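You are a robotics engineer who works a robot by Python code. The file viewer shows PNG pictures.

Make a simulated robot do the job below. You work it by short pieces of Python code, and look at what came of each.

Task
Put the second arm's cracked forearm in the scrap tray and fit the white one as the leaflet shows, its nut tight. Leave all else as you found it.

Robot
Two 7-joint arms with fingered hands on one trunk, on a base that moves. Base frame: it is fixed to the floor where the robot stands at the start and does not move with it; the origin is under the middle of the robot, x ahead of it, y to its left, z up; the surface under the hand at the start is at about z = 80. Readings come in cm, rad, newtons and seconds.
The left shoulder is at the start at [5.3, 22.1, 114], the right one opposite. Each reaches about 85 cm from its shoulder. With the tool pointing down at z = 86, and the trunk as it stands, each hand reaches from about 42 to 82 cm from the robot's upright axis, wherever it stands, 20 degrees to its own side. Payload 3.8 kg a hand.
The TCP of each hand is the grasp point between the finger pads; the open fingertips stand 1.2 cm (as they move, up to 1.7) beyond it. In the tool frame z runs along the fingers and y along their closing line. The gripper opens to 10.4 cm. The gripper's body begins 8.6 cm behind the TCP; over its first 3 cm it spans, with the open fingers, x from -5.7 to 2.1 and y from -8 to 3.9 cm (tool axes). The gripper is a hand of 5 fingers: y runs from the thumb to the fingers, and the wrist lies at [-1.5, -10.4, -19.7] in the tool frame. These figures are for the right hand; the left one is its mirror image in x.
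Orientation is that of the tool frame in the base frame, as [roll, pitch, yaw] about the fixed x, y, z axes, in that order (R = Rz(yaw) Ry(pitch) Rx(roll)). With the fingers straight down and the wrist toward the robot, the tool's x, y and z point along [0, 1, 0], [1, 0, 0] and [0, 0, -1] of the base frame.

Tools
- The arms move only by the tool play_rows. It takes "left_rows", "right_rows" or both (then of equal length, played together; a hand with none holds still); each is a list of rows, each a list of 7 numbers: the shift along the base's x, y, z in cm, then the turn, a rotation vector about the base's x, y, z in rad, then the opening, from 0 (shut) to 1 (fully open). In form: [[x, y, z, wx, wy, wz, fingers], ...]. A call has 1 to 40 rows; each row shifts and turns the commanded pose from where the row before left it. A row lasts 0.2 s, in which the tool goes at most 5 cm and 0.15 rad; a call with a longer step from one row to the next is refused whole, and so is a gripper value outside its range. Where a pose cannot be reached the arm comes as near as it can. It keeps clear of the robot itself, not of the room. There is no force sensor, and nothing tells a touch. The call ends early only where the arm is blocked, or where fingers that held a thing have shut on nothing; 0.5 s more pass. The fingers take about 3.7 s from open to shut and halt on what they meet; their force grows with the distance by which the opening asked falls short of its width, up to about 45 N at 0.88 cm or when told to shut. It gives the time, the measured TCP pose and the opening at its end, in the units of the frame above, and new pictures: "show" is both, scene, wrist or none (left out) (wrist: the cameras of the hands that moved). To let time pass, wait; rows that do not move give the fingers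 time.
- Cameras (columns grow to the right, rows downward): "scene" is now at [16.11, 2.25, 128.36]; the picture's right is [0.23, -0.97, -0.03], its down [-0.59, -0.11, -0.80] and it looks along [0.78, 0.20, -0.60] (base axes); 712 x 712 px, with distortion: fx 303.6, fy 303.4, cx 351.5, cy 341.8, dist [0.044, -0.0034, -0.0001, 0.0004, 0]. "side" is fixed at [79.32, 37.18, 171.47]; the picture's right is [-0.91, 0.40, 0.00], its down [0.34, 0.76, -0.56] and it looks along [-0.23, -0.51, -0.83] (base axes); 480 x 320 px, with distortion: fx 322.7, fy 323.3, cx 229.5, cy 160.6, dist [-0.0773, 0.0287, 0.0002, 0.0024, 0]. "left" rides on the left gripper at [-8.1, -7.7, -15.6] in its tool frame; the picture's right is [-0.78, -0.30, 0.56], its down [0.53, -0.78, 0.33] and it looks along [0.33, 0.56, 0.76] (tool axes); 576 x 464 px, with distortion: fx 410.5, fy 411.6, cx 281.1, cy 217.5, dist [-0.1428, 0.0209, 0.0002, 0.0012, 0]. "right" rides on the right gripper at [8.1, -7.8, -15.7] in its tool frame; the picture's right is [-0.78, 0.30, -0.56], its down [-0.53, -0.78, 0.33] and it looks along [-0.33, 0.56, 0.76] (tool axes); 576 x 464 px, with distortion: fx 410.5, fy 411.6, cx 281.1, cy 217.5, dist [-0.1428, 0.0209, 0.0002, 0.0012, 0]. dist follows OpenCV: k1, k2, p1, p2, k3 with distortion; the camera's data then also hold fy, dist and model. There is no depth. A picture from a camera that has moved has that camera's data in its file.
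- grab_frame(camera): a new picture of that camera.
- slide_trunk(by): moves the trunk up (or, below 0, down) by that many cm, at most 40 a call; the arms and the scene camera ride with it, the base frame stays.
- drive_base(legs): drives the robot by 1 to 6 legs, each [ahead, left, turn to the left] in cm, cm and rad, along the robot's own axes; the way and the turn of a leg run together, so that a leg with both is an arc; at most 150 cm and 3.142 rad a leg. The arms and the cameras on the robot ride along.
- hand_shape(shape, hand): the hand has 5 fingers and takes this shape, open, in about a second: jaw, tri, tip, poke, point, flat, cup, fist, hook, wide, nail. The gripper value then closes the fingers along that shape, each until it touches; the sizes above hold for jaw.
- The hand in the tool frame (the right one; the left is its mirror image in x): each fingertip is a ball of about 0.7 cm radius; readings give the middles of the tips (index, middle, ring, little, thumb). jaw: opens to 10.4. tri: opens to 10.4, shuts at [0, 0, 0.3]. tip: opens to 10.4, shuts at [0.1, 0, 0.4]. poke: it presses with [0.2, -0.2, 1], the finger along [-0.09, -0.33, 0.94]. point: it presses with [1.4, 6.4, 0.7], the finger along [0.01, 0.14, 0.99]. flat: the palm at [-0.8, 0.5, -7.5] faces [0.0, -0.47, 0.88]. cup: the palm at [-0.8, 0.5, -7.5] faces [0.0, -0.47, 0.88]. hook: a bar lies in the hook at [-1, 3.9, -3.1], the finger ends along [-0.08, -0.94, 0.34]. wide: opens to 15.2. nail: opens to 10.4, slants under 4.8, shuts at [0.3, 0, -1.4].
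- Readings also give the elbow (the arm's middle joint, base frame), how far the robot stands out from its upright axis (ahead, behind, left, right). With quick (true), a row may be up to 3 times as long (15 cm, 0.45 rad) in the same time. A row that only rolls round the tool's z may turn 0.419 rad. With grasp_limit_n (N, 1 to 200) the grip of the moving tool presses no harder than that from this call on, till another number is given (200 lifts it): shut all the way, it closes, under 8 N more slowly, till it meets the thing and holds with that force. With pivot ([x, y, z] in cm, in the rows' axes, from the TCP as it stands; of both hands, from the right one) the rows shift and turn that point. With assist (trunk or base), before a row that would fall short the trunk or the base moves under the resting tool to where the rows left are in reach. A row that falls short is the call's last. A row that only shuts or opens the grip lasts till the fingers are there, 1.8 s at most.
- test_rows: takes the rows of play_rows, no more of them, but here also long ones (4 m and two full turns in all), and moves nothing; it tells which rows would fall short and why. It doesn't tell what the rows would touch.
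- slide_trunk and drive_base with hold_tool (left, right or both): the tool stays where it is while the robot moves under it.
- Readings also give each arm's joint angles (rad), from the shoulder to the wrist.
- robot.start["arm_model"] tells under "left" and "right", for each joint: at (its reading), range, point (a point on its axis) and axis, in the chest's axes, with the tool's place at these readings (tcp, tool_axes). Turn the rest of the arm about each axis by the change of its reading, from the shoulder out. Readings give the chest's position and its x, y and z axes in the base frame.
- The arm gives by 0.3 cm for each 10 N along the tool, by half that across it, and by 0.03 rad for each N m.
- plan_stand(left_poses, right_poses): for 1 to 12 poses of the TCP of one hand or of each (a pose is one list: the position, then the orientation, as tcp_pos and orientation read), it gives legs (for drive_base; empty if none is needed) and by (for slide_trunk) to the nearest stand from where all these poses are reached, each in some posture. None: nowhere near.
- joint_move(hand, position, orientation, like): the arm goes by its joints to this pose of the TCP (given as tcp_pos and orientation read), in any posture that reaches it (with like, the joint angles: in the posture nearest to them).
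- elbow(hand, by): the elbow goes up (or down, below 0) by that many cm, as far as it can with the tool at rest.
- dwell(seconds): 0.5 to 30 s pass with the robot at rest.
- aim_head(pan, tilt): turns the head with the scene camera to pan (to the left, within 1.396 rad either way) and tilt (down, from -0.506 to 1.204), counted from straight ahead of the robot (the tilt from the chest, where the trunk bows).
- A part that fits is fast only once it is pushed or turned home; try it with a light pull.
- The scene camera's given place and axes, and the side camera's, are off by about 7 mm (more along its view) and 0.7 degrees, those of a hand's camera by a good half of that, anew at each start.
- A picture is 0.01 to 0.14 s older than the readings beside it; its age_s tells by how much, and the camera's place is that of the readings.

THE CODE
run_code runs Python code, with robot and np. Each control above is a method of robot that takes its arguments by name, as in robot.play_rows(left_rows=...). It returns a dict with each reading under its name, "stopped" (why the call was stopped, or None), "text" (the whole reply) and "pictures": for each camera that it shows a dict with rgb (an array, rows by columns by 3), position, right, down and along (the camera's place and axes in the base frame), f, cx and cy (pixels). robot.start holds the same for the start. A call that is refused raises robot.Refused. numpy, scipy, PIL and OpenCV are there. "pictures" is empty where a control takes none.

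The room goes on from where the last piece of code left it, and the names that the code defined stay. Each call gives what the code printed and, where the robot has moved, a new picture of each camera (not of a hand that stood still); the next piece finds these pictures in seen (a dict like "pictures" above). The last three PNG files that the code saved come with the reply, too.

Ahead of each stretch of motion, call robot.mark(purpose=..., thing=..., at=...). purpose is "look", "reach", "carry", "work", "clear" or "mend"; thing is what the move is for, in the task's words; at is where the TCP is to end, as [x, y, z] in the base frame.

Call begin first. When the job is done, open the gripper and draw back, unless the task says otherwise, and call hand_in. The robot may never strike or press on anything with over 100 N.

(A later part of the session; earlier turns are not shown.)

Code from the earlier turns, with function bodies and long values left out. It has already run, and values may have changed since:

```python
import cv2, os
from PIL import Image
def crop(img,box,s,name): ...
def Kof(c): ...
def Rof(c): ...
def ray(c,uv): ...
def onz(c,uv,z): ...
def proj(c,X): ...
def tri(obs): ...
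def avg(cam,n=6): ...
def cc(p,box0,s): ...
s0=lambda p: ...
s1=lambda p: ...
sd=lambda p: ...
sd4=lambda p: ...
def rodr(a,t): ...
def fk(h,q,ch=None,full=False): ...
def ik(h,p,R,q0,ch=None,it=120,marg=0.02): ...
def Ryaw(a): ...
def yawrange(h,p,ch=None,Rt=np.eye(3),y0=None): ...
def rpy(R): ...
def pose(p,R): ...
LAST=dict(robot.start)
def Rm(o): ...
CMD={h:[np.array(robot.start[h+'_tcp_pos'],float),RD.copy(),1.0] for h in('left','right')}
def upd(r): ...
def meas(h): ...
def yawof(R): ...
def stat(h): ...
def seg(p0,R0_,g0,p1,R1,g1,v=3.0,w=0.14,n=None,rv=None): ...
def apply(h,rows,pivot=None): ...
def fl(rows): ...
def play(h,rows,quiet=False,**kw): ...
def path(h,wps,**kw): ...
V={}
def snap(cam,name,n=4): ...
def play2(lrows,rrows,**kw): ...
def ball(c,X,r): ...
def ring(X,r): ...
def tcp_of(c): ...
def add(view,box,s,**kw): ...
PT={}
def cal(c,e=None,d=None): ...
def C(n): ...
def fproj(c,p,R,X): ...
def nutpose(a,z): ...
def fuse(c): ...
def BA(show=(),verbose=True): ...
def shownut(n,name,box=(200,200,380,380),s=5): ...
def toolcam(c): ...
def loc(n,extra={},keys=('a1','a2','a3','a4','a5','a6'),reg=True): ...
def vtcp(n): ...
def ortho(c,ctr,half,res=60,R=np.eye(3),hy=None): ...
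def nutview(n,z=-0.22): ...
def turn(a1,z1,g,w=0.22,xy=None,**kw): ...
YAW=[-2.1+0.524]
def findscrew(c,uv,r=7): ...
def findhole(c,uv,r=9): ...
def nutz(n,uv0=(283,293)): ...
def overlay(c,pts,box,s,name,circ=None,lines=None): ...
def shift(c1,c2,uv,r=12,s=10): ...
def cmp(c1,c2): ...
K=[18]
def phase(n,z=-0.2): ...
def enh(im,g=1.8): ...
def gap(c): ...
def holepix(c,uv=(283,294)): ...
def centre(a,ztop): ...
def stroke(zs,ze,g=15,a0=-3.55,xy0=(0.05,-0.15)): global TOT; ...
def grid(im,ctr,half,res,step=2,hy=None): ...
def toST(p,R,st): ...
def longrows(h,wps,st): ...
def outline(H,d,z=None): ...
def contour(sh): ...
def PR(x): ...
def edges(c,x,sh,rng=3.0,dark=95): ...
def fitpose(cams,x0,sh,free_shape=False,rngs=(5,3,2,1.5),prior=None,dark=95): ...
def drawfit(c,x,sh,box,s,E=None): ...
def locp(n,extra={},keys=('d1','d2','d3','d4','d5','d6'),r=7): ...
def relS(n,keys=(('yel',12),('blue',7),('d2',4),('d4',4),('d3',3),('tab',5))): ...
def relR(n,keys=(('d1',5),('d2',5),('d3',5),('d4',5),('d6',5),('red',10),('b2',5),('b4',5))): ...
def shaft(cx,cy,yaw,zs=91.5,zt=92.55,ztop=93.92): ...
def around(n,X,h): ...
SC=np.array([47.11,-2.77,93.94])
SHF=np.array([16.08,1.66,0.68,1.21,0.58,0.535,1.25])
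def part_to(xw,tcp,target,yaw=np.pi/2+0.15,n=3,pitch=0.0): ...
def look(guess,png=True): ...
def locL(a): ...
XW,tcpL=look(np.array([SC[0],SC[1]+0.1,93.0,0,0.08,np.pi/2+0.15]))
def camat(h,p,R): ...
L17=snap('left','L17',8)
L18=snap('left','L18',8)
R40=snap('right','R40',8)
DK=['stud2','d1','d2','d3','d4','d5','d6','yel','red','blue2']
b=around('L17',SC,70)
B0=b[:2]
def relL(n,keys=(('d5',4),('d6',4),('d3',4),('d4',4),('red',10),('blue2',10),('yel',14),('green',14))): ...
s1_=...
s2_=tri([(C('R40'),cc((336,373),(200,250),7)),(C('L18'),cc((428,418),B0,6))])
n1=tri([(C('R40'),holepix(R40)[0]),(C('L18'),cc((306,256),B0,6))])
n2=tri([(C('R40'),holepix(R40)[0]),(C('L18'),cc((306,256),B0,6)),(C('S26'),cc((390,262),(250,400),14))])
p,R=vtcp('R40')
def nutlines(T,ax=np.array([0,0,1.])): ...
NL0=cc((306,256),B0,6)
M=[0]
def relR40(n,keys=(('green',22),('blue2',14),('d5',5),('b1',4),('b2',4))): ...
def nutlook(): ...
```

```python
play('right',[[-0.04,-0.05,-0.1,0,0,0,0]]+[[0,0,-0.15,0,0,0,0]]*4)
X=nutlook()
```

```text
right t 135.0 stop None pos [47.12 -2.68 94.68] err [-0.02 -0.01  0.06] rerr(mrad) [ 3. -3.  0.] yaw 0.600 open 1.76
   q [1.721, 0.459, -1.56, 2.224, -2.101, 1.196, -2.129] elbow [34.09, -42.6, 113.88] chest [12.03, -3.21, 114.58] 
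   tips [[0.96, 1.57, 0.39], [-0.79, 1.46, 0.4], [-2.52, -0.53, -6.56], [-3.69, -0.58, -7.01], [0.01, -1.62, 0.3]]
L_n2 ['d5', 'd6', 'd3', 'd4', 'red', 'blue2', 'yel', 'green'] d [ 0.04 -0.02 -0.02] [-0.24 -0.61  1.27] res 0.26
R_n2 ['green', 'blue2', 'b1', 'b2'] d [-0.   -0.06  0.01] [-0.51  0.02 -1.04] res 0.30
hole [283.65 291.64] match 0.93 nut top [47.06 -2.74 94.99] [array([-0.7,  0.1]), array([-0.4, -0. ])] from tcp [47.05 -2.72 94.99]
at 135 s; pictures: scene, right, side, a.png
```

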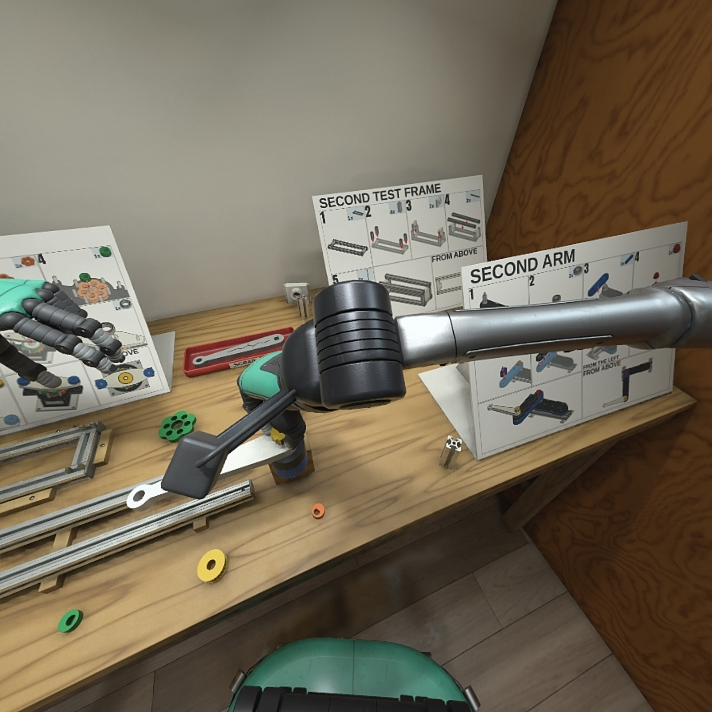

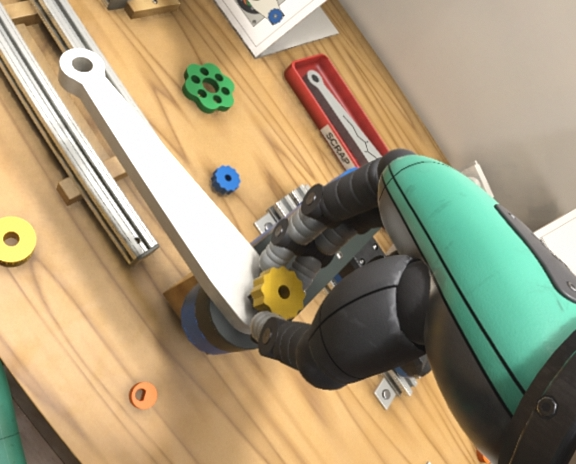

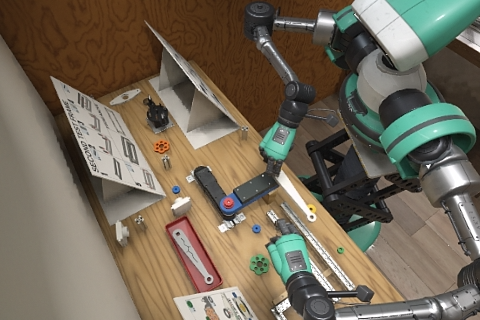

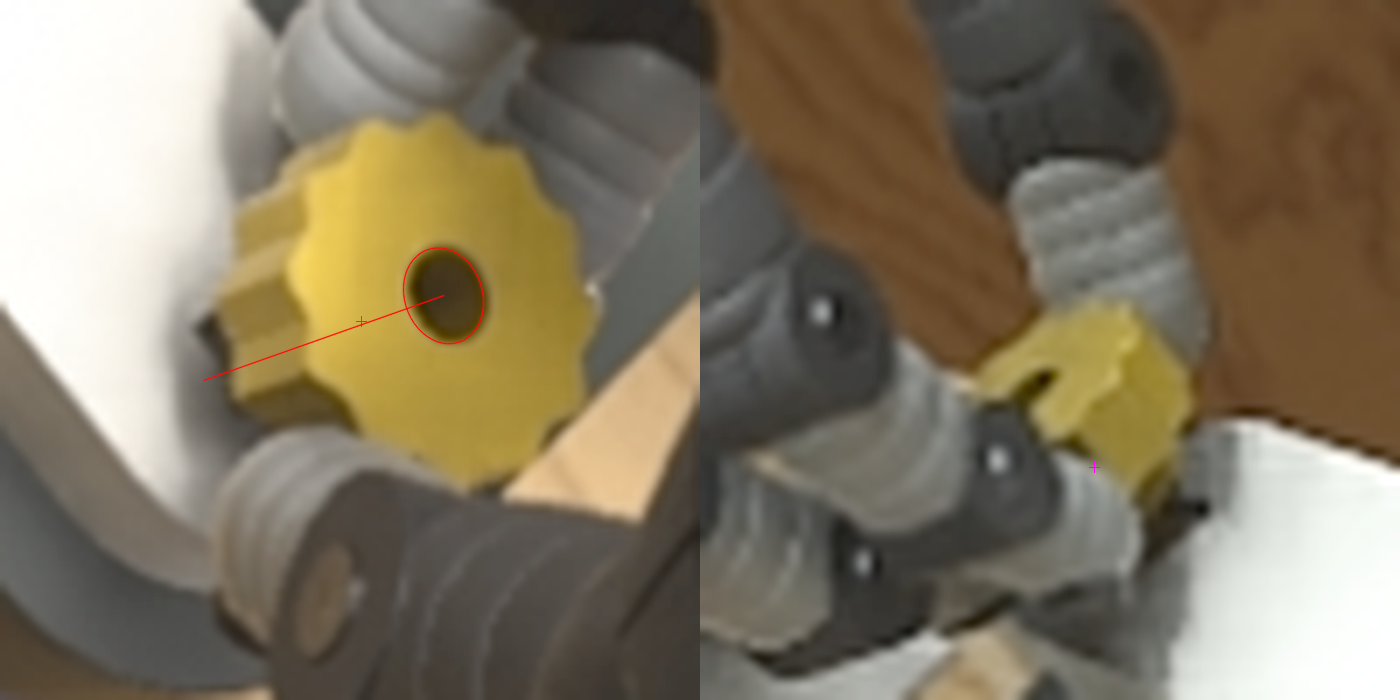

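```python
robot.mark(purpose="work",thing="yellow nut of the forearm (screw on and tighten)",at=[47.1,-2.7,94.2])
play('right',[[0,0,-0.13,0,0,0,0]]*3)
X=nutlook(); os.replace('a.png','b.png'); phase('R_n%d'%M[0])
NUT=np.r_[CMD['right'][0][:2],94.7]; OFF=np.array([0,-0.0,0]); print(CMD['right'][0])
turn(-3.75,CMD['right'][0][2]-0.1,0,w=0.22); TOT2=249
def tipz(n):
    x,_,E=fitpose([C(k) for k in n],XW,SHF,rngs=(5,4,3,2,1.5)); return x
def nutlook2(box=(315,85,375,145)):
    M[0]+=1; a,b,c=['%s_n%d'%(k,M[0]) for k in 'LSR']
    snap('left',a,6);snap('scene',b,4);snap('right',c,4); fuse(V[a]); fuse(V[c]); relL(a,keys=(('red',10),('blue2',10),('yel',14),('green',14),('tab2',8),('tab3',8)))
    phase(c); print('tcp',tcp_of(V[c])[0]); tp=shift(L17,V[a],(472,171),16,20)[0]-shift(L17,V[a],(522,187),16)[0]; print('tip shift in left view',tp)
    Image.fromarray(enh(np.hstack([overlay(C(c),[],(220,250,320,350),7,None),overlay(C(a),[[47.1,-2.7,z] for z in(94.35,94.75)],box,700/60,None)[:700]]),1.3)).save('a.png')
nutlook2()
```

```text
right t 136.0 stop None pos [46.94 -2.75 94.31] err [-0.2  -0.08  0.08] rerr(mrad) [ 3. -3.  0.] yaw 0.600 open 1.76
   q [1.716, 0.457, -1.566, 2.225, -2.112, 1.194, -2.126] elbow [34.44, -42.32, 113.89] chest [12.04, -3.21, 114.58] 
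   tips [[0.96, 1.57, 0.39], [-0.79, 1.46, 0.4], [-2.52, -0.53, -6.56], [-3.69, -0.58, -7.01], [0.01, -1.62, 0.3]]
L_n3 ['d5', 'd6', 'd3', 'd4', 'red', 'blue2', 'yel', 'green'] d [ 0.04 -0.03 -0.03] [-0.   -0.87  0.81] res 0.36
R_n3 ['green', 'blue2', 'b1', 'b2'] d [ 0.01 -0.03  0.01] [-0.14 -0.22 -0.42] res 0.18
hole [283.54 291.66] match 0.92 nut top [47.01 -2.69 94.71] [array([-1. ,  0.1]), array([-0.5, -0. ])] from tcp [47.01 -2.67 94.75]
R_n3 hole [283.55 291.68] [11.2 14.1] phase 22.0 yaw 34.5 world 26.5 amp 21.3
[47.14 -2.67 94.23]
right t 140.4 stop None pos [47.06 -2.8  94.16] err [-0.08 -0.13  0.03] rerr(mrad) [-8.  6.  0.] yaw 2.533 open 1.76
   q [1.787, 0.157, -1.649, 1.484, -0.852, 1.464, 1.625] elbow [38.22, -34.6, 115.88] chest [12.09, -3.27, 114.6] 
   tips [[1.0, 1.56, 0.43], [-0.88, 1.52, 0.35], [-2.52, -0.53, -6.56], [-3.69, -0.58, -7.01], [0.01, -1.62, 0.3]]
L_n4 ['red', 'blue2', 'yel', 'green', 'tab2', 'tab3'] d [ 0.04 -0.03 -0.01] [-0.24 -0.8   1.07] res 0.12
R_n4 hole [283.85 292.38] [11.2 14.3] phase 23.9 yaw 145.2 world 19.1 amp 30.7
tcp [47.11 -2.8  94.26]
tip shift in left view [-4.   2.2]
at 140 s; pictures: scene, right, side, b.png, a.png
```

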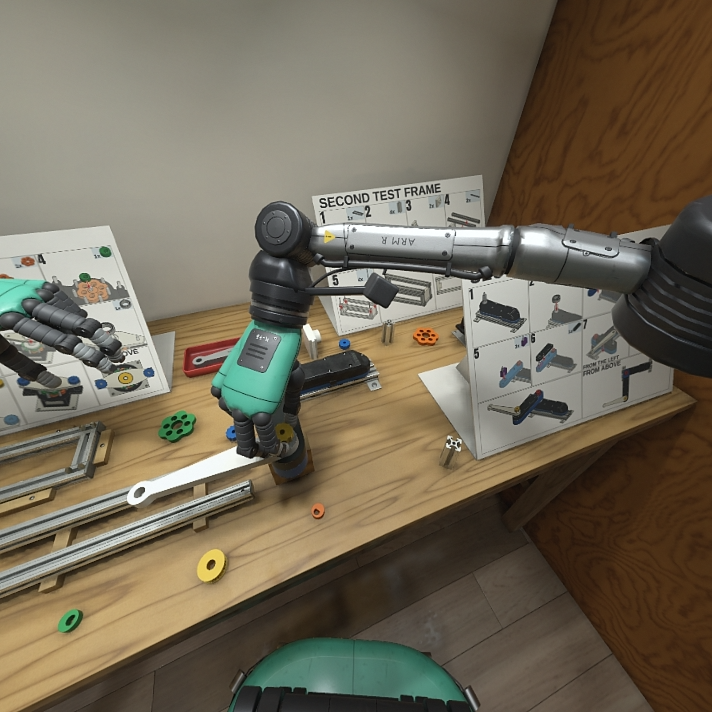

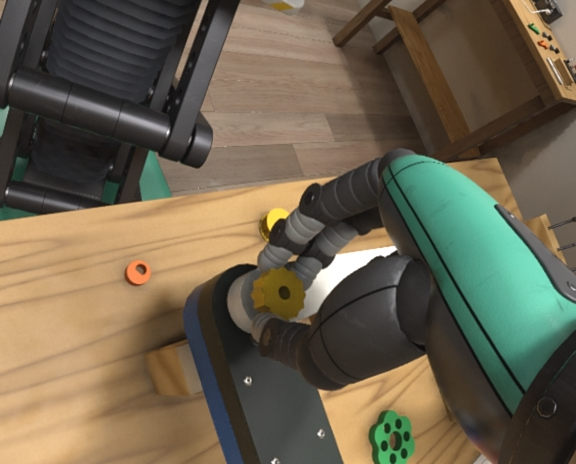

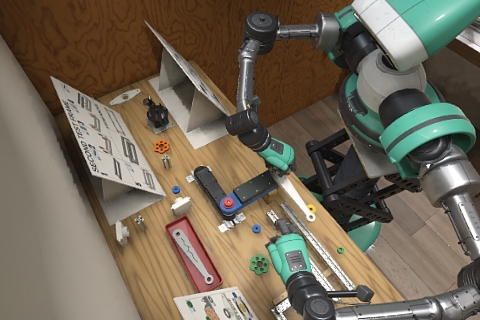

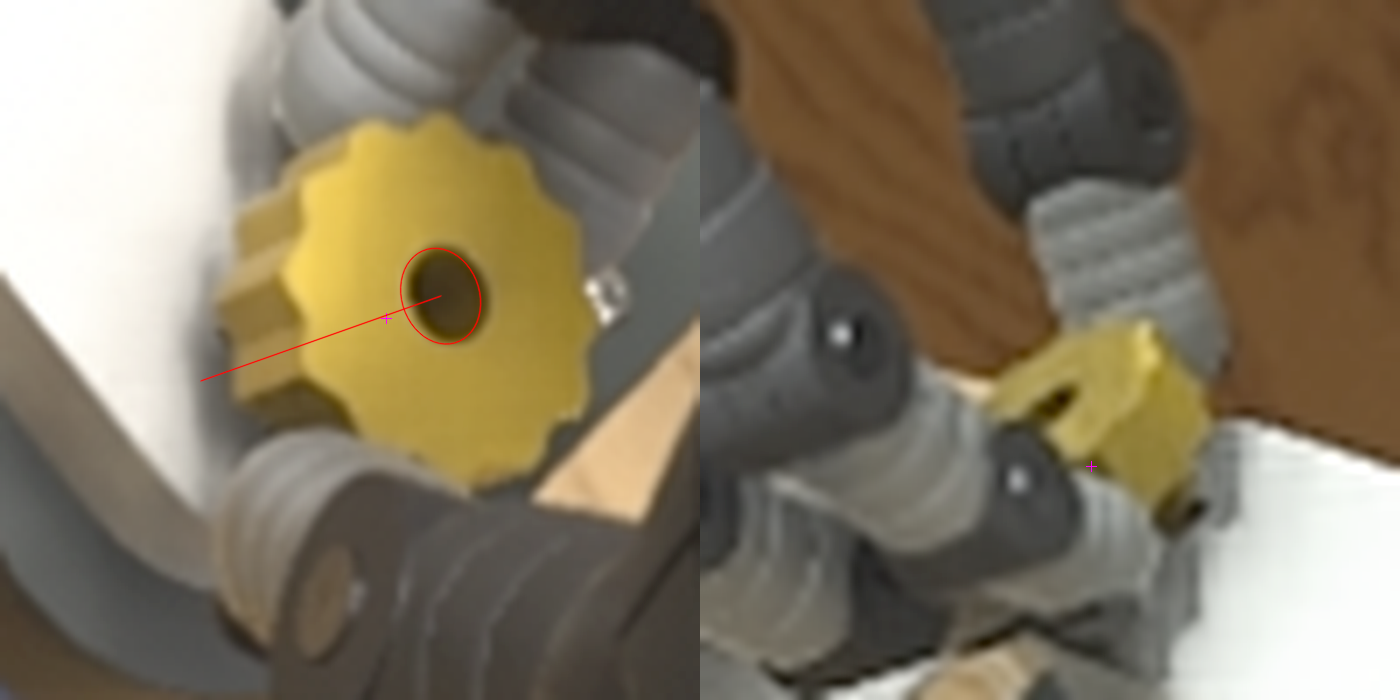

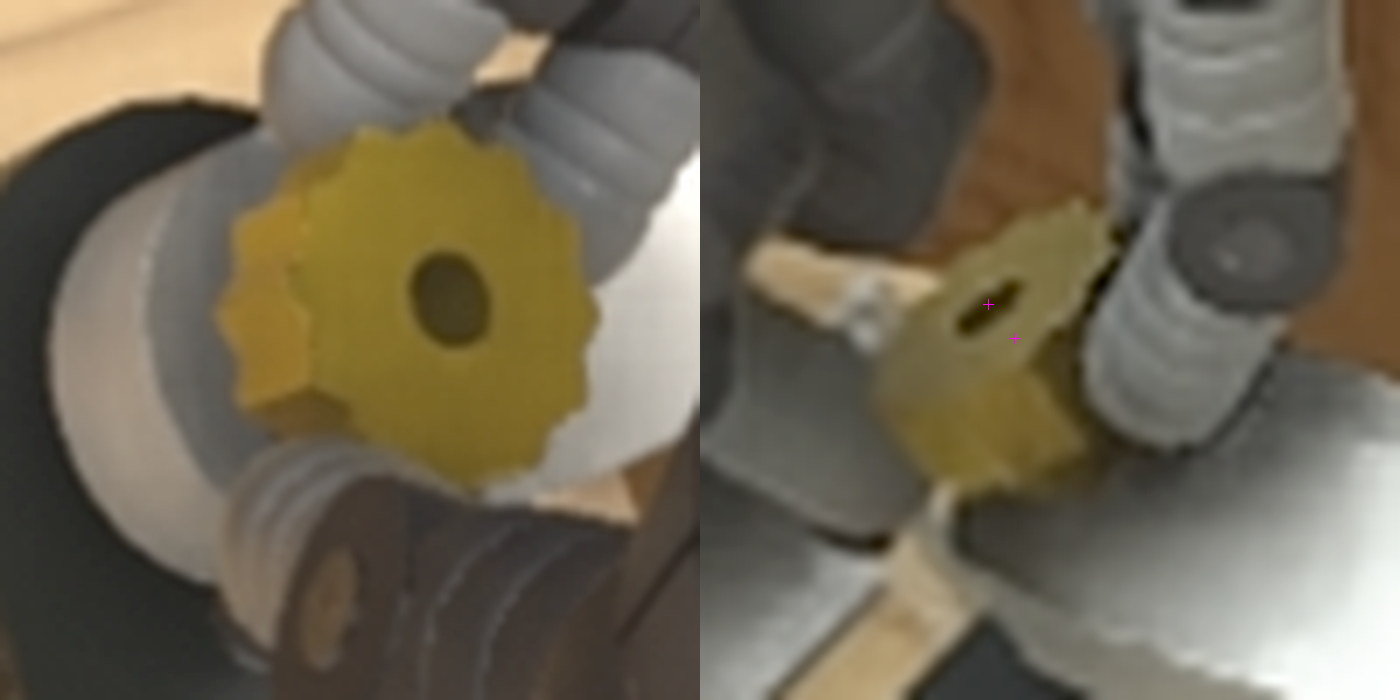

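```python
def darkspot(c,uv,r=4):
    im=c['rgb'].astype(np.float32); y=im[...,0]+im[...,1]; u,v=int(round(uv[0])),int(round(uv[1]))
    for _ in range(3):
        w=y[v-r:v+r+1,u-r:u+r+1]; d=np.clip(np.percentile(w,60)*0.8-w,0,None); gy,gx=np.mgrid[-r:r+1,-r:r+1]; d=d*(gx**2+gy**2<=r*r+1)
        q=np.array([u+(d*gx).sum()/d.sum(),v+(d*gy).sum()/d.sum()]); u,v=int(round(q[0])),int(round(q[1]))
    return q
HIST=[]
def height():
    M[0]+=1; a,b,c=['%s_n%d'%(k,M[0]) for k in 'LSR']
    snap('left',a,6);snap('scene',b,6);snap('right',c,4); fuse(V[a]); fuse(V[c])
    relL(a,keys=(('red',10),('blue2',10),('yel',14),('green',14),('tab2',8),('tab3',8))); relS(b,keys=(('yel',12),('blue',7),('tab',5),('green',16),('lf3',8)))
    h=holepix(V[c])[0]; g=onz(C(c),h,HIST[-1][2] if HIST else 94.65)
    ua=darkspot(V[a],proj(C(a),g),3); ub=darkspot(V[b],proj(C(b),g),4)
    X,e=tri([(C(a),ua),(C(b),ub)]); X3,e3=tri([(C(a),ua),(C(b),ub),(C(c),h)]); phase(c)
    x,_,E=fitpose([C(a),C(b)],XF[0],SHF,rngs=(5,4,3,2,1.5),prior=(XF[0],np.array([.2,.2,.2,.03,.05,.05]))); XF[0]=x
    print('>> turns %.2f nut'%(TOT2/360),X,e,X3); HIST.append(X)
    Image.fromarray(enh(np.hstack([overlay(C(c),[X],(220,250,320,350),6,None),overlay(C(a),[X],(315,85,375,145),10,None),overlay(C(b),[X],(255,405,315,465),10,None)]),1.3)).save('a.png')
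    return X
XF=[XW.copy()]
def cw(g=15,a0=0.6,a1=-3.75,press=0.12,w=0.28,release=True):
    global TOT2
    X=HIST[-1]; z=X[2]-0.22
    turn(a0,z,0.33,w=0.4,xy=X[:2]-NUT[:2],quiet=True)
    K[0]+=1; a='Rc%d'%K[0]; snap('right',a,2); fuse(V[a]); print(a,'open at',tcp_of(V[a])[0],'cmd',CMD['right'][0]); phase(a)
    d=centre(a,X[2])
    play('right',([[d[0],d[1],0,0,0,0,0.3]] if d.any() else [])+[[0]*6+[0.0]],quiet=True,grasp_limit_n=g)
    K[0]+=1; a='Rc%d'%K[0]; snap('right',a,2); fuse(V[a]); phase(a)
    turn(a1,z-press,0,w=w,xy=[0,0]); TOT2+=np.degrees(a0-a1)
    K[0]+=1; a='Rc%d'%K[0]; snap('right',a,2); fuse(V[a]); phase(a)
    if release:
        play('right',[[0]*6+[0.33]],quiet=True); return height()
play('right',[[0]*6+[0.33]],quiet=True); height(); os.replace('a.png','b.png')
cw()
```

```text
L_n5 ['red', 'blue2', 'yel', 'green', 'tab2', 'tab3'] d [ 0.04 -0.02 -0.01] [-0.34 -0.54  1.08] res 0.18
S_n5 ['yel', 'blue', 'tab', 'green', 'lf3'] d [-0.   -0.01 -0.  ] [-0.32  0.02  0.51] res 0.17
R_n5 hole [287.19 292.65] [10.8 14.1] phase 23.8 yaw 145.3 world 19.0 amp 29.1
n [142, 113] med 0.14349480722418828 bloom [0.12 0.07] pos [47.08 -2.67 92.99] rpy deg [-1.17  5.86 98.38]
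>> turns 0.69 nut [47.13 -2.69 94.66] [array([-0.1,  0. ]), array([-0. ,  0.1])] [47.12 -2.7  94.66]
Rc29 open at [47.06 -2.72 94.49] cmd [47.13 -2.69 94.44]
Rc29 hole [281.69 290.17] [11.1 13.9] phase 14.9 yaw 34.5 world 19.4 amp 19.3
  nut in tool [ 0.08  0.09 -0.17] corr [0.03 0.12 0.  ] [11.2 13.9]
Rc30 hole [281.91 293.63] [11.2 14.1] phase 16.8 yaw 34.5 world 21.4 amp 21.2
right t 150.8 stop None pos [47.14 -2.66 94.31] err [-0.    0.01 -0.01] rerr(mrad) [-5.  4.  0.] yaw 2.533 open 1.78
   q [1.806, 0.159, -1.667, 1.487, -0.829, 1.454, 1.613] elbow [38.23, -34.7, 115.89] chest [12.19, -3.34, 114.53] 
   tips [[0.77, 1.39, 0.42], [-0.84, 1.39, 0.36], [-2.59, -0.4, -6.59], [-3.67, -0.51, -7.1], [-0.02, -1.81, 0.31]]
Rc31 hole [282.79 294.96] [11.4 14. ] phase 17.3 yaw 145.2 world 12.4 amp 31.4
L_n6 ['red', 'blue2', 'yel', 'green', 'tab2', 'tab3'] d [ 0.04 -0.03 -0.01] [-0.2  -0.45  1.14] res 0.14
S_n6 ['yel', 'blue', 'tab', 'green', 'lf3'] d [-0. -0.  0.] [-0.28 -0.04  0.37] res 0.13
R_n6 hole [287.12 295.49] [11. 14.] phase 18.9 yaw 145.4 world 14.2 amp 33.2
n [140, 115] med 0.1277015396308662 bloom [0.13 0.13] pos [47.15 -2.69 92.99] rpy deg [-0.65  5.67 98.31]
>> turns 1.38 nut [47.2  -2.74 94.59] [array([-0.1,  0. ]), array([-0. ,  0.1])] [47.21 -2.76 94.57]
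at 152 s; pictures: scene, right, side, b.png, a.png
```

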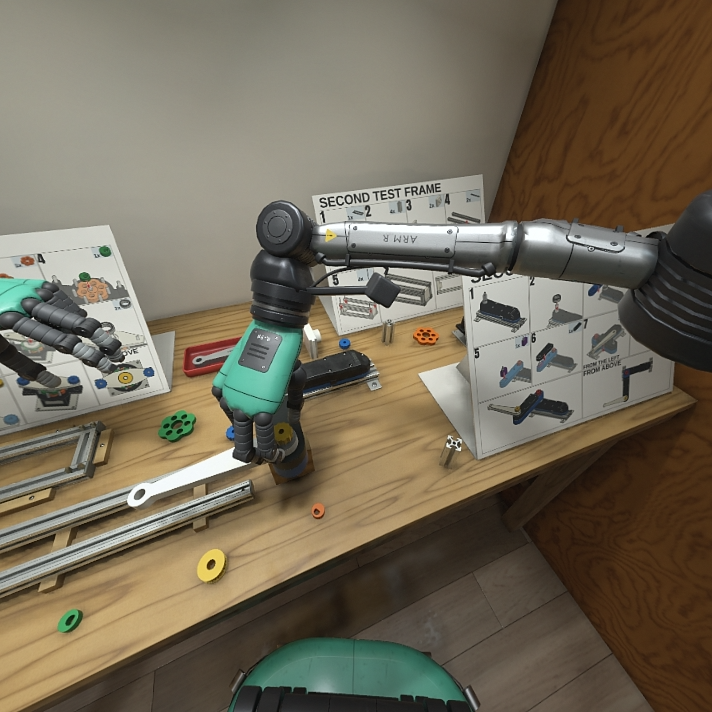

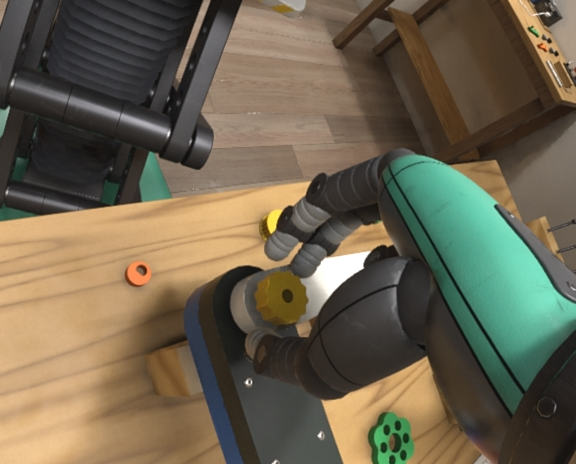

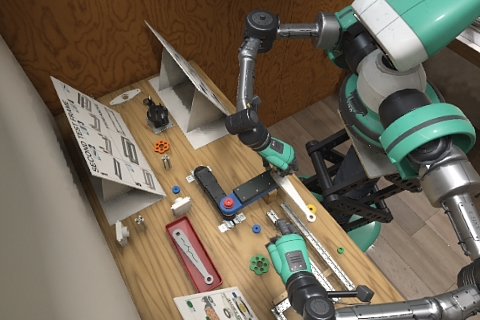

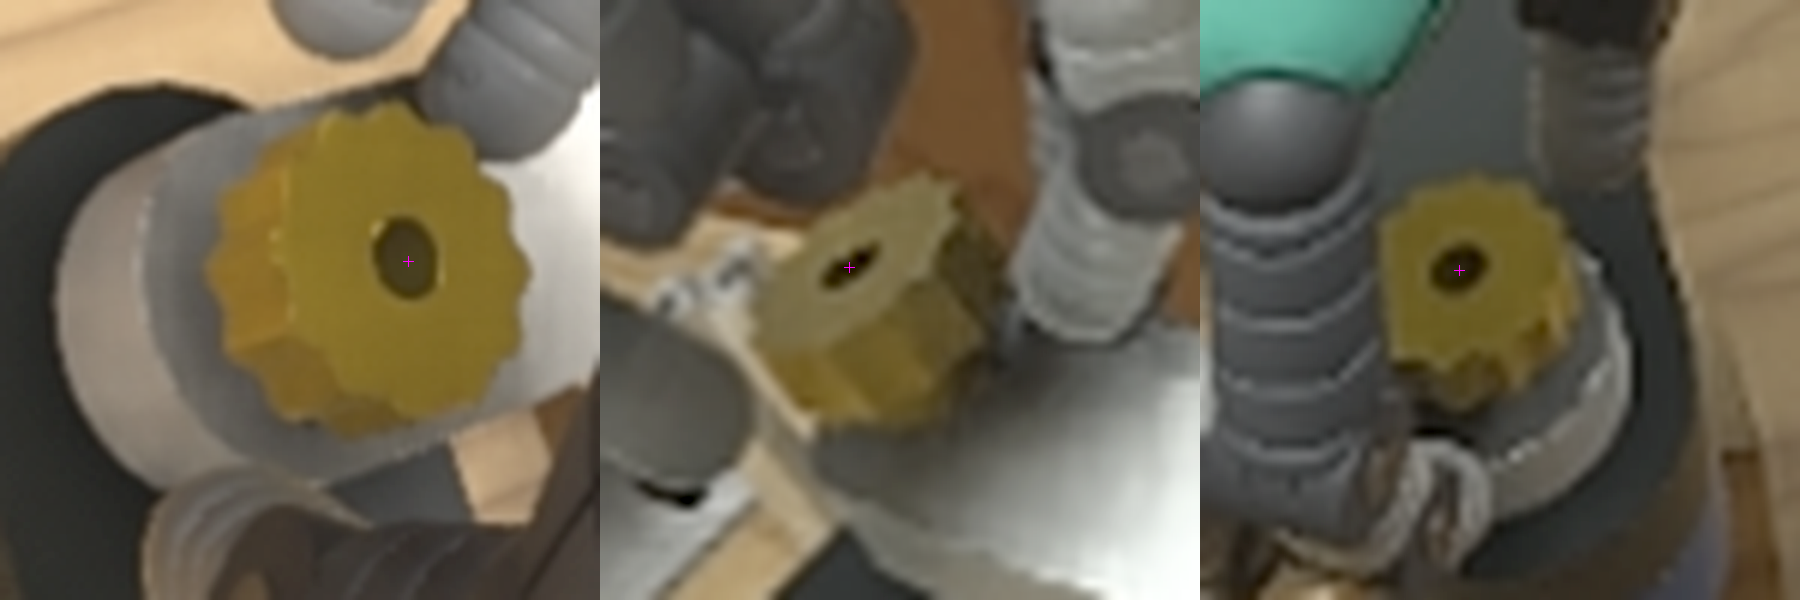

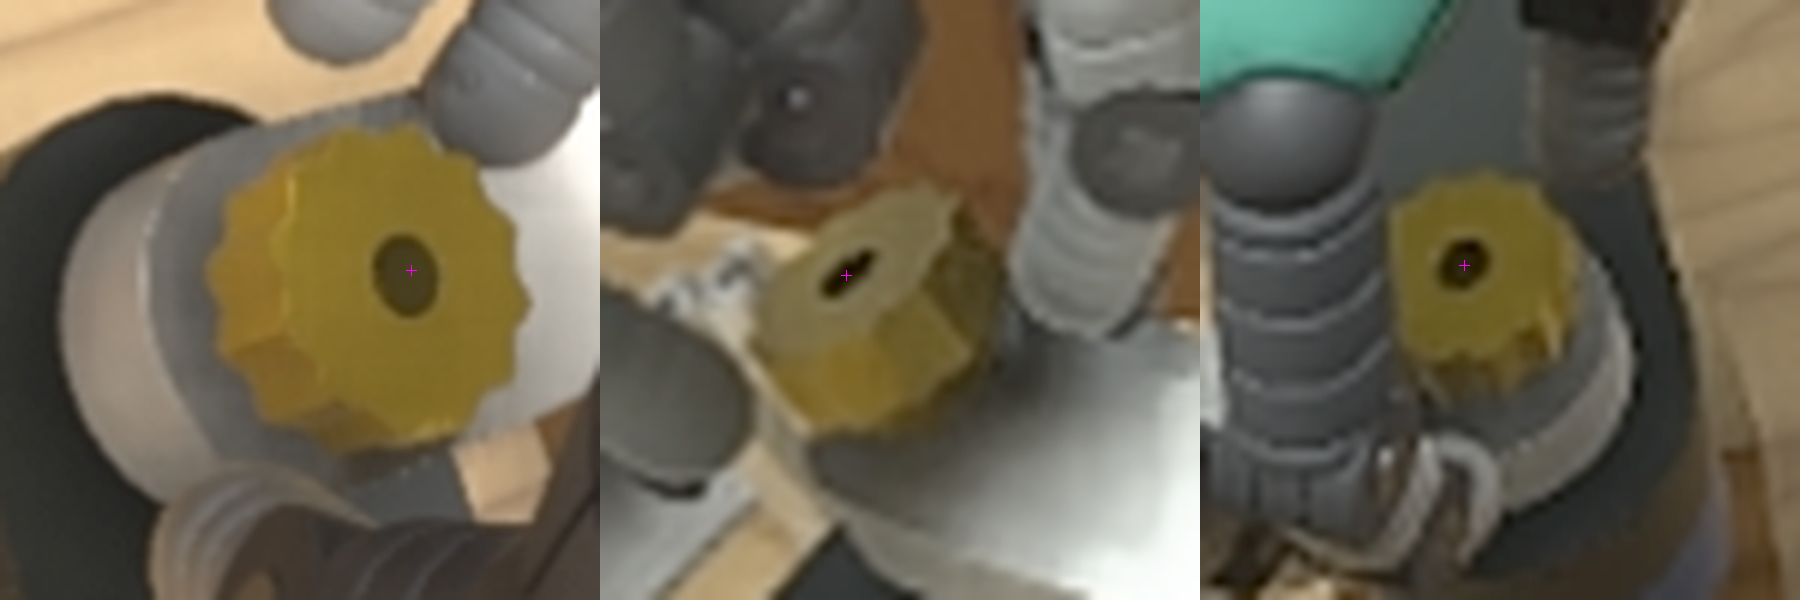

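```python
for i in range(3):
    z0=HIST[-1][2]; cw()
    if z0-HIST[-1][2]<0.02: break
```

```text
Rc32 open at [47.21 -2.97 94.39] cmd [47.2  -2.74 94.37]
Rc32 hole [279.44 289.77] [11.4 13.9] phase 8.7 yaw 34.9 world 13.7 amp 19.7
  nut in tool [ 0.22  0.03 -0.2 ] corr [-0.1  0.2 -0. ] [11.3 14.1]
Rc33 hole [282.91 294.31] [11.2 14.1] phase 9.7 yaw 34.5 world 14.2 amp 15.1
right t 160.4 stop None pos [47.1  -2.83 94.13] err [-0.04 -0.16 -0.12] rerr(mrad) [-3. 10. -5.] yaw 2.528 open 1.84
   q [1.801, 0.159, -1.667, 1.484, -0.831, 1.456, 1.614] elbow [38.36, -34.8, 115.89] chest [12.04, -3.36, 114.46] 
   tips [[0.94, 1.35, 0.28], [-0.95, 1.44, 0.4], [-2.58, -0.41, -6.64], [-3.68, -0.5, -7.05], [-0.06, -1.77, 0.15]]
Rc34 hole [284.53 294.05] [11.5 14.5] phase 14.2 yaw 144.9 world 9.1 amp 30.4
L_n7 ['red', 'blue2', 'yel', 'green', 'tab2', 'tab3'] d [ 0.05 -0.03 -0.02] [-0.28 -0.44  1.09] res 0.17
S_n7 ['yel', 'blue', 'tab', 'green', 'lf3'] d [-0. -0. -0.] [-0.32  0.    0.39] res 0.11
R_n7 hole [286.55 294.59] [11.1 14.2] phase 15.3 yaw 145.3 world 10.6 amp 31.0
n [141, 117] med 0.14759465658720022 bloom [0.11 0.15] pos [47.15 -2.77 92.97] rpy deg [-0.78  5.13 98.4 ]
>> turns 2.08 nut [47.2  -2.8  94.53] [array([-0.1,  0. ]), array([-0. ,  0.1])] [47.22 -2.77 94.55]
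Rc35 open at [47.22 -2.95 94.42] cmd [47.2  -2.8  94.31]
Rc35 hole [279.51 288.84] [11.3 14. ] phase 5.6 yaw 34.9 world 10.6 amp 20.0
  nut in tool [ 0.18  0.12 -0.11] corr [-0.    0.22 -0.  ] [11.2 14. ]
Rc36 hole [279.84 297.1 ] [11.4 13.9] phase 6.2 yaw 34.5 world 10.8 amp 15.4
right t 170.2 stop None pos [47.24 -2.89 94.21] err [ 0.1  -0.22  0.02] rerr(mrad) [-5. 10. -3.] yaw 2.530 open 1.59
   q [1.799, 0.159, -1.665, 1.477, -0.833, 1.461, 1.611] elbow [38.1, -34.9, 116.02] chest [12.01, -3.33, 114.48] 
   tips [[0.9, 1.41, 0.49], [-0.85, 1.37, 0.44], [-2.48, -0.48, -6.58], [-3.67, -0.63, -6.97], [0.12, -1.94, 0.33]]
Rc37 hole [280.26 295.2 ] [11.4 14.6] phase 9.0 yaw 145.0 world 4.0 amp 30.2
L_n8 ['red', 'blue2', 'yel', 'green', 'tab2', 'tab3'] d [ 0.04 -0.02 -0.01] [-0.34 -0.5   1.05] res 0.18
S_n8 ['yel', 'blue', 'tab', 'green', 'lf3'] d [ 0.   -0.01  0.  ] [-0.24 -0.11  0.25] res 0.06
R_n8 hole [283.47 293.01] [11.3 14.1] phase 7.9 yaw 145.1 world 3.0 amp 23.2
n [138, 117] med 0.1781349409854763 bloom [0.18 0.13] pos [47.26 -2.98 92.93] rpy deg [-0.45  3.59 99.18]
>> turns 2.77 nut [47.31 -3.05 94.47] [array([-0.2,  0. ]), array([-0. ,  0.2])] [47.31 -3.03 94.48]
Rc38 open at [47.52 -3.32 94.31] cmd [47.31 -3.05 94.25]
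Rc38 hole [277.55 290.79] [11.3 14.1] phase 27.9 yaw 34.5 world 2.5 amp 11.2
  nut in tool [ 0.27 -0.05 -0.16] corr [-0.19  0.2  -0.  ] [11.3 14.1]
Rc39 hole [281.32 291.01] [11.1 13.9] phase 29.2 yaw 34.4 world 3.6 amp 17.8
right t 179.7 stop None pos [47.29 -2.86 94.12] err [ 0.15 -0.19 -0.01] rerr(mrad) [-5.  9. -8.] yaw 2.525 open 1.85
   q [1.798, 0.154, -1.667, 1.475, -0.834, 1.456, 1.614] elbow [38.5, -34.52, 115.75] chest [12.03, -3.35, 114.5] 
   tips [[0.79, 1.5, 0.33], [-0.97, 1.57, 0.4], [-2.51, -0.5, -6.62], [-3.73, -0.47, -7.16], [0.07, -1.69, 0.17]]
Rc40 hole [282.78 292.27] [11.1 14.4] phase 6.4 yaw 144.8 world 1.2 amp 30.1
L_n9 ['red', 'blue2', 'yel', 'green', 'tab2', 'tab3'] d [ 0.04 -0.03 -0.01] [-0.22 -0.45  1.15] res 0.14
S_n9 ['yel', 'blue', 'tab', 'green', 'lf3'] d [-0.   -0.01 -0.  ] [-0.39 -0.08  0.46] res 0.17
R_n9 hole [282.63 291.92] [11.1 14.3] phase 6.0 yaw 145.0 world 1.0 amp 24.4
n [141, 113] med 0.1482617870684597 bloom [0.1  0.13] pos [47.21 -2.86 92.87] rpy deg [ 0.46  2.69 97.3 ]
>> turns 3.46 nut [47.22 -2.87 94.4 ] [array([-0.1,  0. ]), array([-0. ,  0.1])] [47.24 -2.87 94.39]
at 181 s; pictures: scene, side, a.png
```

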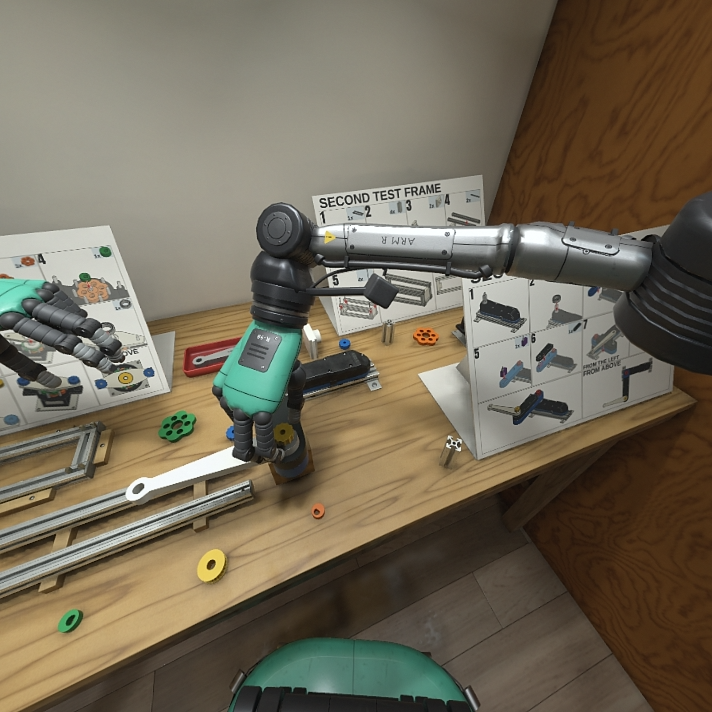

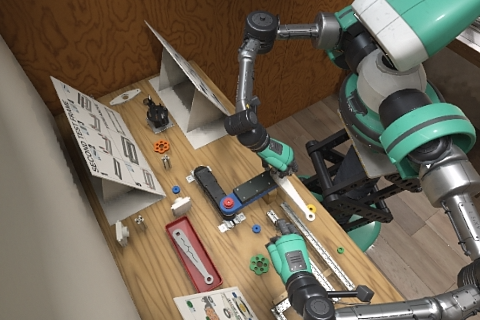

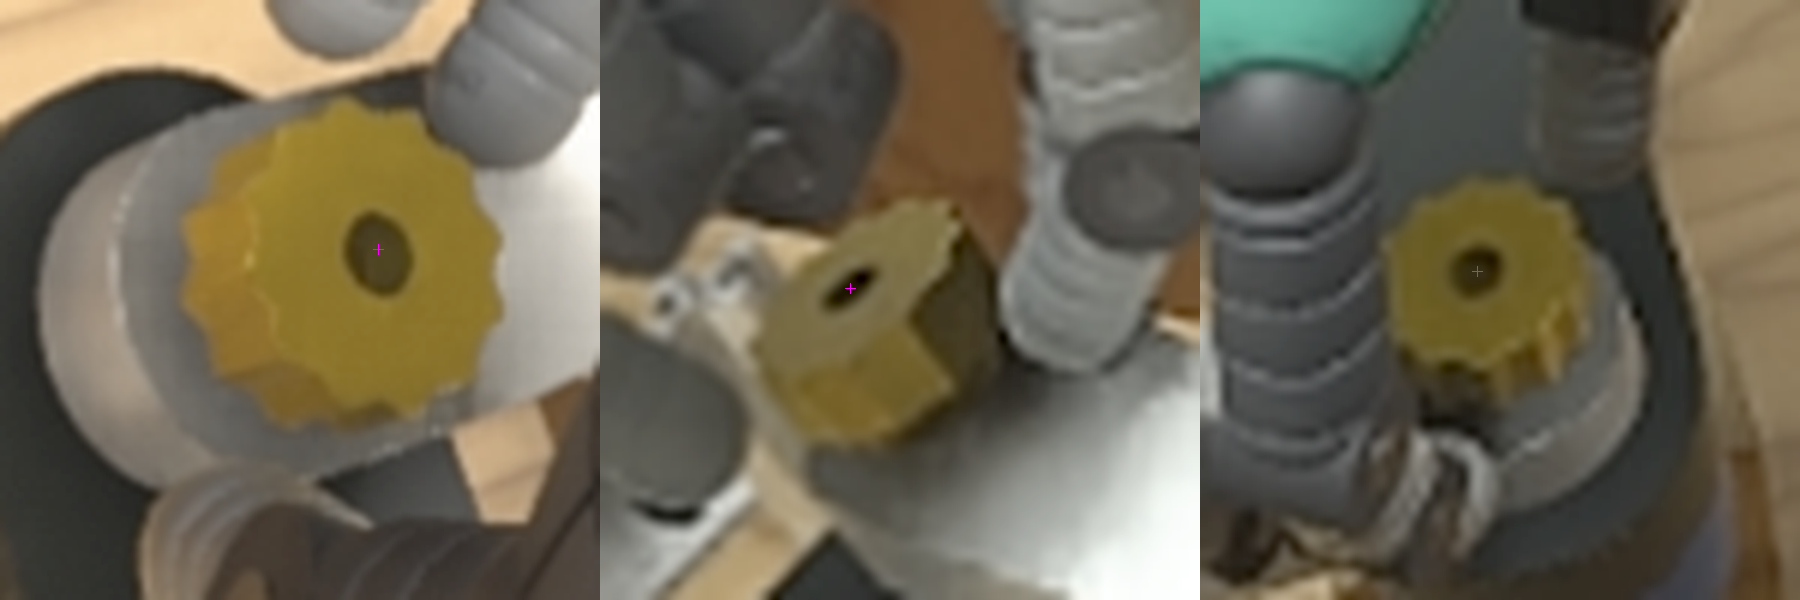

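```python
X=HIST[-1]; z=X[2]-0.22
turn(0.6,z-0.03,0.33,w=0.4,xy=X[:2]-NUT[:2]+[-0.05,0.2],quiet=True)
def rs(n=2):
    K[0]+=1; a='Rc%d'%K[0]; snap('right',a,n); fuse(V[a]); return a,phase(a)
a,ph=rs(); print(tcp_of(V[a])[0]); d=centre(a,X[2])
play('right',([[d[0],d[1],0,0,0,0,0.3]] if d.any() else [])+[[0]*6+[0.0]],quiet=True,grasp_limit_n=30)
a,ph0=rs(); print(LAST['right_fingertips'])
def step(deg,dz=0,xy=(0,0.03),w=0.14):
    global TOT2
    turn(YAW[0]-np.radians(deg),CMD['right'][0][2]+dz,0,w=w,xy=xy,quiet=True); TOT2+=deg
    a,ph=rs(); t=np.array(LAST['right_fingertips'])[[0,1,4]]; print('   turns %.2f tips x'%(TOT2/360),t[:,0],'open',LAST['right_opening'],'tcp',tcp_of(V[a])[0],'yaw err %.3f'%((yawof(tcp_of(V[a])[1])-YAW[0]+np.pi)%(2*np.pi)-np.pi)); return ph
ph=step(100,-0.05,w=0.22); lag=(ph-ph0+8)%30-8
while lag<12 and YAW[0]>-3.4:
    p2=step(20,-0.005); lag+=(p2-ph+6)%30-6; ph=p2; print('lag',lag)
nutlook2()
```

```text
Rc41 hole [281.47 295.22] [11.4 14.3] phase 26.8 yaw 34.5 world 1.3 amp 19.3
[47.32 -2.78 94.3 ]
  nut in tool [-0.03 -0.11 -0.1 ] corr [-0.07 -0.09 -0.  ] [11.4 14.3]
Rc42 hole [278.45 289.73] [11.4 14.1] phase 28.1 yaw 34.5 world 2.6 amp 16.9
[[0.86, 1.65, 0.39], [-0.95, 1.29, 0.31], [-2.54, -0.68, -6.13], [-3.61, -0.74, -6.69], [-0.04, -1.73, 0.19]]
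Rc43 hole [278.79 290.01] [11.5 14.1] phase 5.0 yaw -65.8 world 29.2 amp 19.5
   turns 3.74 tips x [ 1.04 -0.82 -0.22] open 1.46 tcp [47.05 -2.9  94.03] yaw err -0.003
Rc44 hole [285.87 291.72] [10.2 18.2] phase 22.1 yaw -85.5 world 26.5 amp 9.6
   turns 3.79 tips x [ 0.72 -0.97  0.65] open 1.49 tcp [46.99 -2.92 94.1 ] yaw err 0.001
lag 23.996742269728223
L_n10 ['red', 'blue2', 'yel', 'green', 'tab2', 'tab3'] d [ 0.02 -0.02  0.  ] [-0.34 -0.09  0.63] res 0.19
R_n10 hole [286.57 301.59] [16.9 17.3] phase 17.4 yaw -85.5 world 21.9 amp 5.7
tcp [46.99 -2.92 94.1 ]
tip shift in left view [-17.  -16.4]
at 189 s; pictures: scene, right, side, a.png
```

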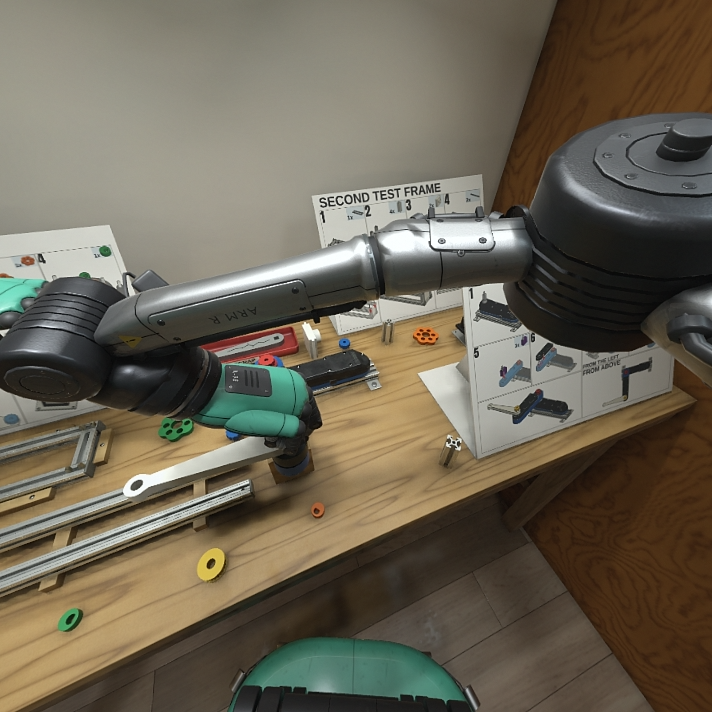

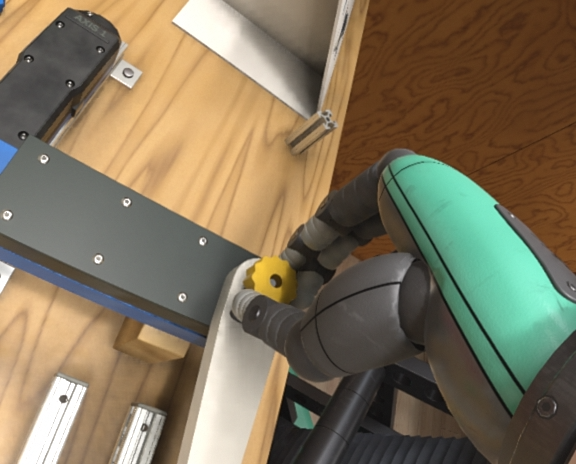

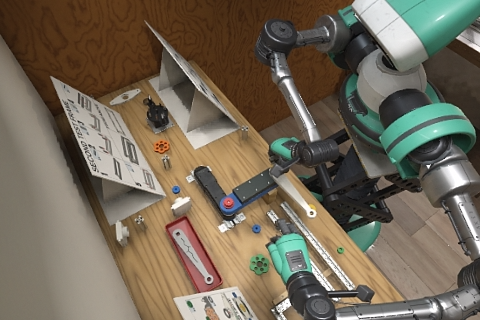

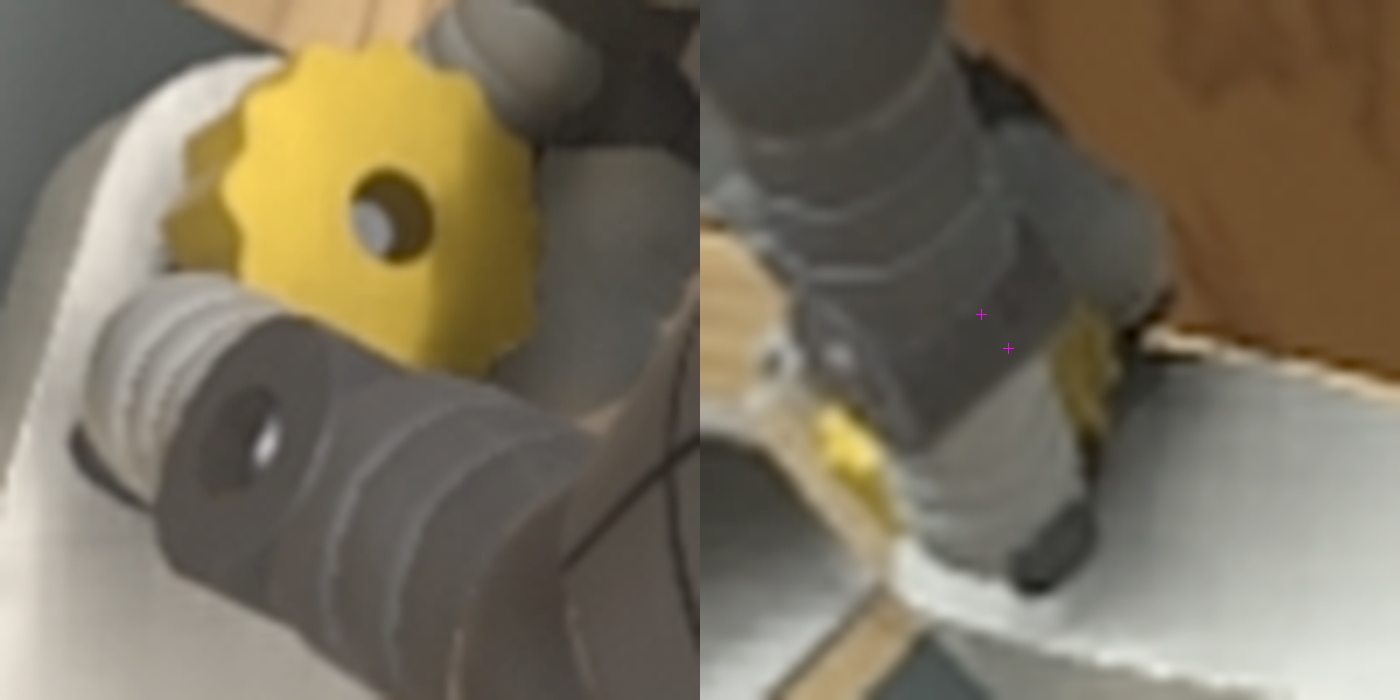

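```python
robot.mark(purpose="mend",thing="yellow nut of the forearm (grip anew)",at=[47.15,-2.7,94.2])
Image.fromarray(np.hstack([overlay(cal(V[n]),[PT[k] for k in DK],(160,210,340,350),3.2,None) for n in('Rc42','Rc43','Rc44')])).save('c.png')
play('right',[[0]*6+[0.36]])
a,ph=rs(4); print(holepix(V[a]),tcp_of(V[a])[0])
nutlook2()
Image.fromarray(np.hstack([overlay(cal(V[n]),[PT[k] for k in DK+['b3','b4','b5','b6','b2','tab']],(0,0,340,350),2.6,None) for n in('Rc44',a)])).save('b.png')
```

```text
right t 190.6 stop None pos [47.3  -2.78 94.  ] err [ 0.16 -0.14 -0.1 ] rerr(mrad) [-1. -7. -1.] yaw -1.496 open 4.21
   q [1.929, -0.19, -1.721, 1.587, -1.48, 2.019, -0.175] elbow [39.3, -24.25, 119.26] chest [12.11, -3.23, 114.57] 
   tips [[0.92, 3.0, 0.37], [-0.81, 2.77, 0.43], [-2.46, -0.68, -5.74], [-3.68, -0.78, -6.39], [-0.04, -2.64, 0.31]]
Rc45 hole [288.19 295.71] [15.9 19.9] phase 19.9 yaw -85.6 world 24.3 amp 8.5
(array([288.87, 278.02]), array([11. , 13.8])) [47.25 -2.82 94.05]
L_n11 ['red', 'blue2', 'yel', 'green', 'tab2', 'tab3'] d [ 0.05 -0.04 -0.  ] [-0.61 -0.58  1.34] res 0.19
R_n11 hole [288.24 296.05] [15.9 20.1] phase 20.1 yaw -85.6 world 24.6 amp 9.5
tcp [47.25 -2.82 94.05]
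tip shift in left view [ -9.8 -16.2]
at 191 s; pictures: scene, right, side, c.png, a.png, b.png
```

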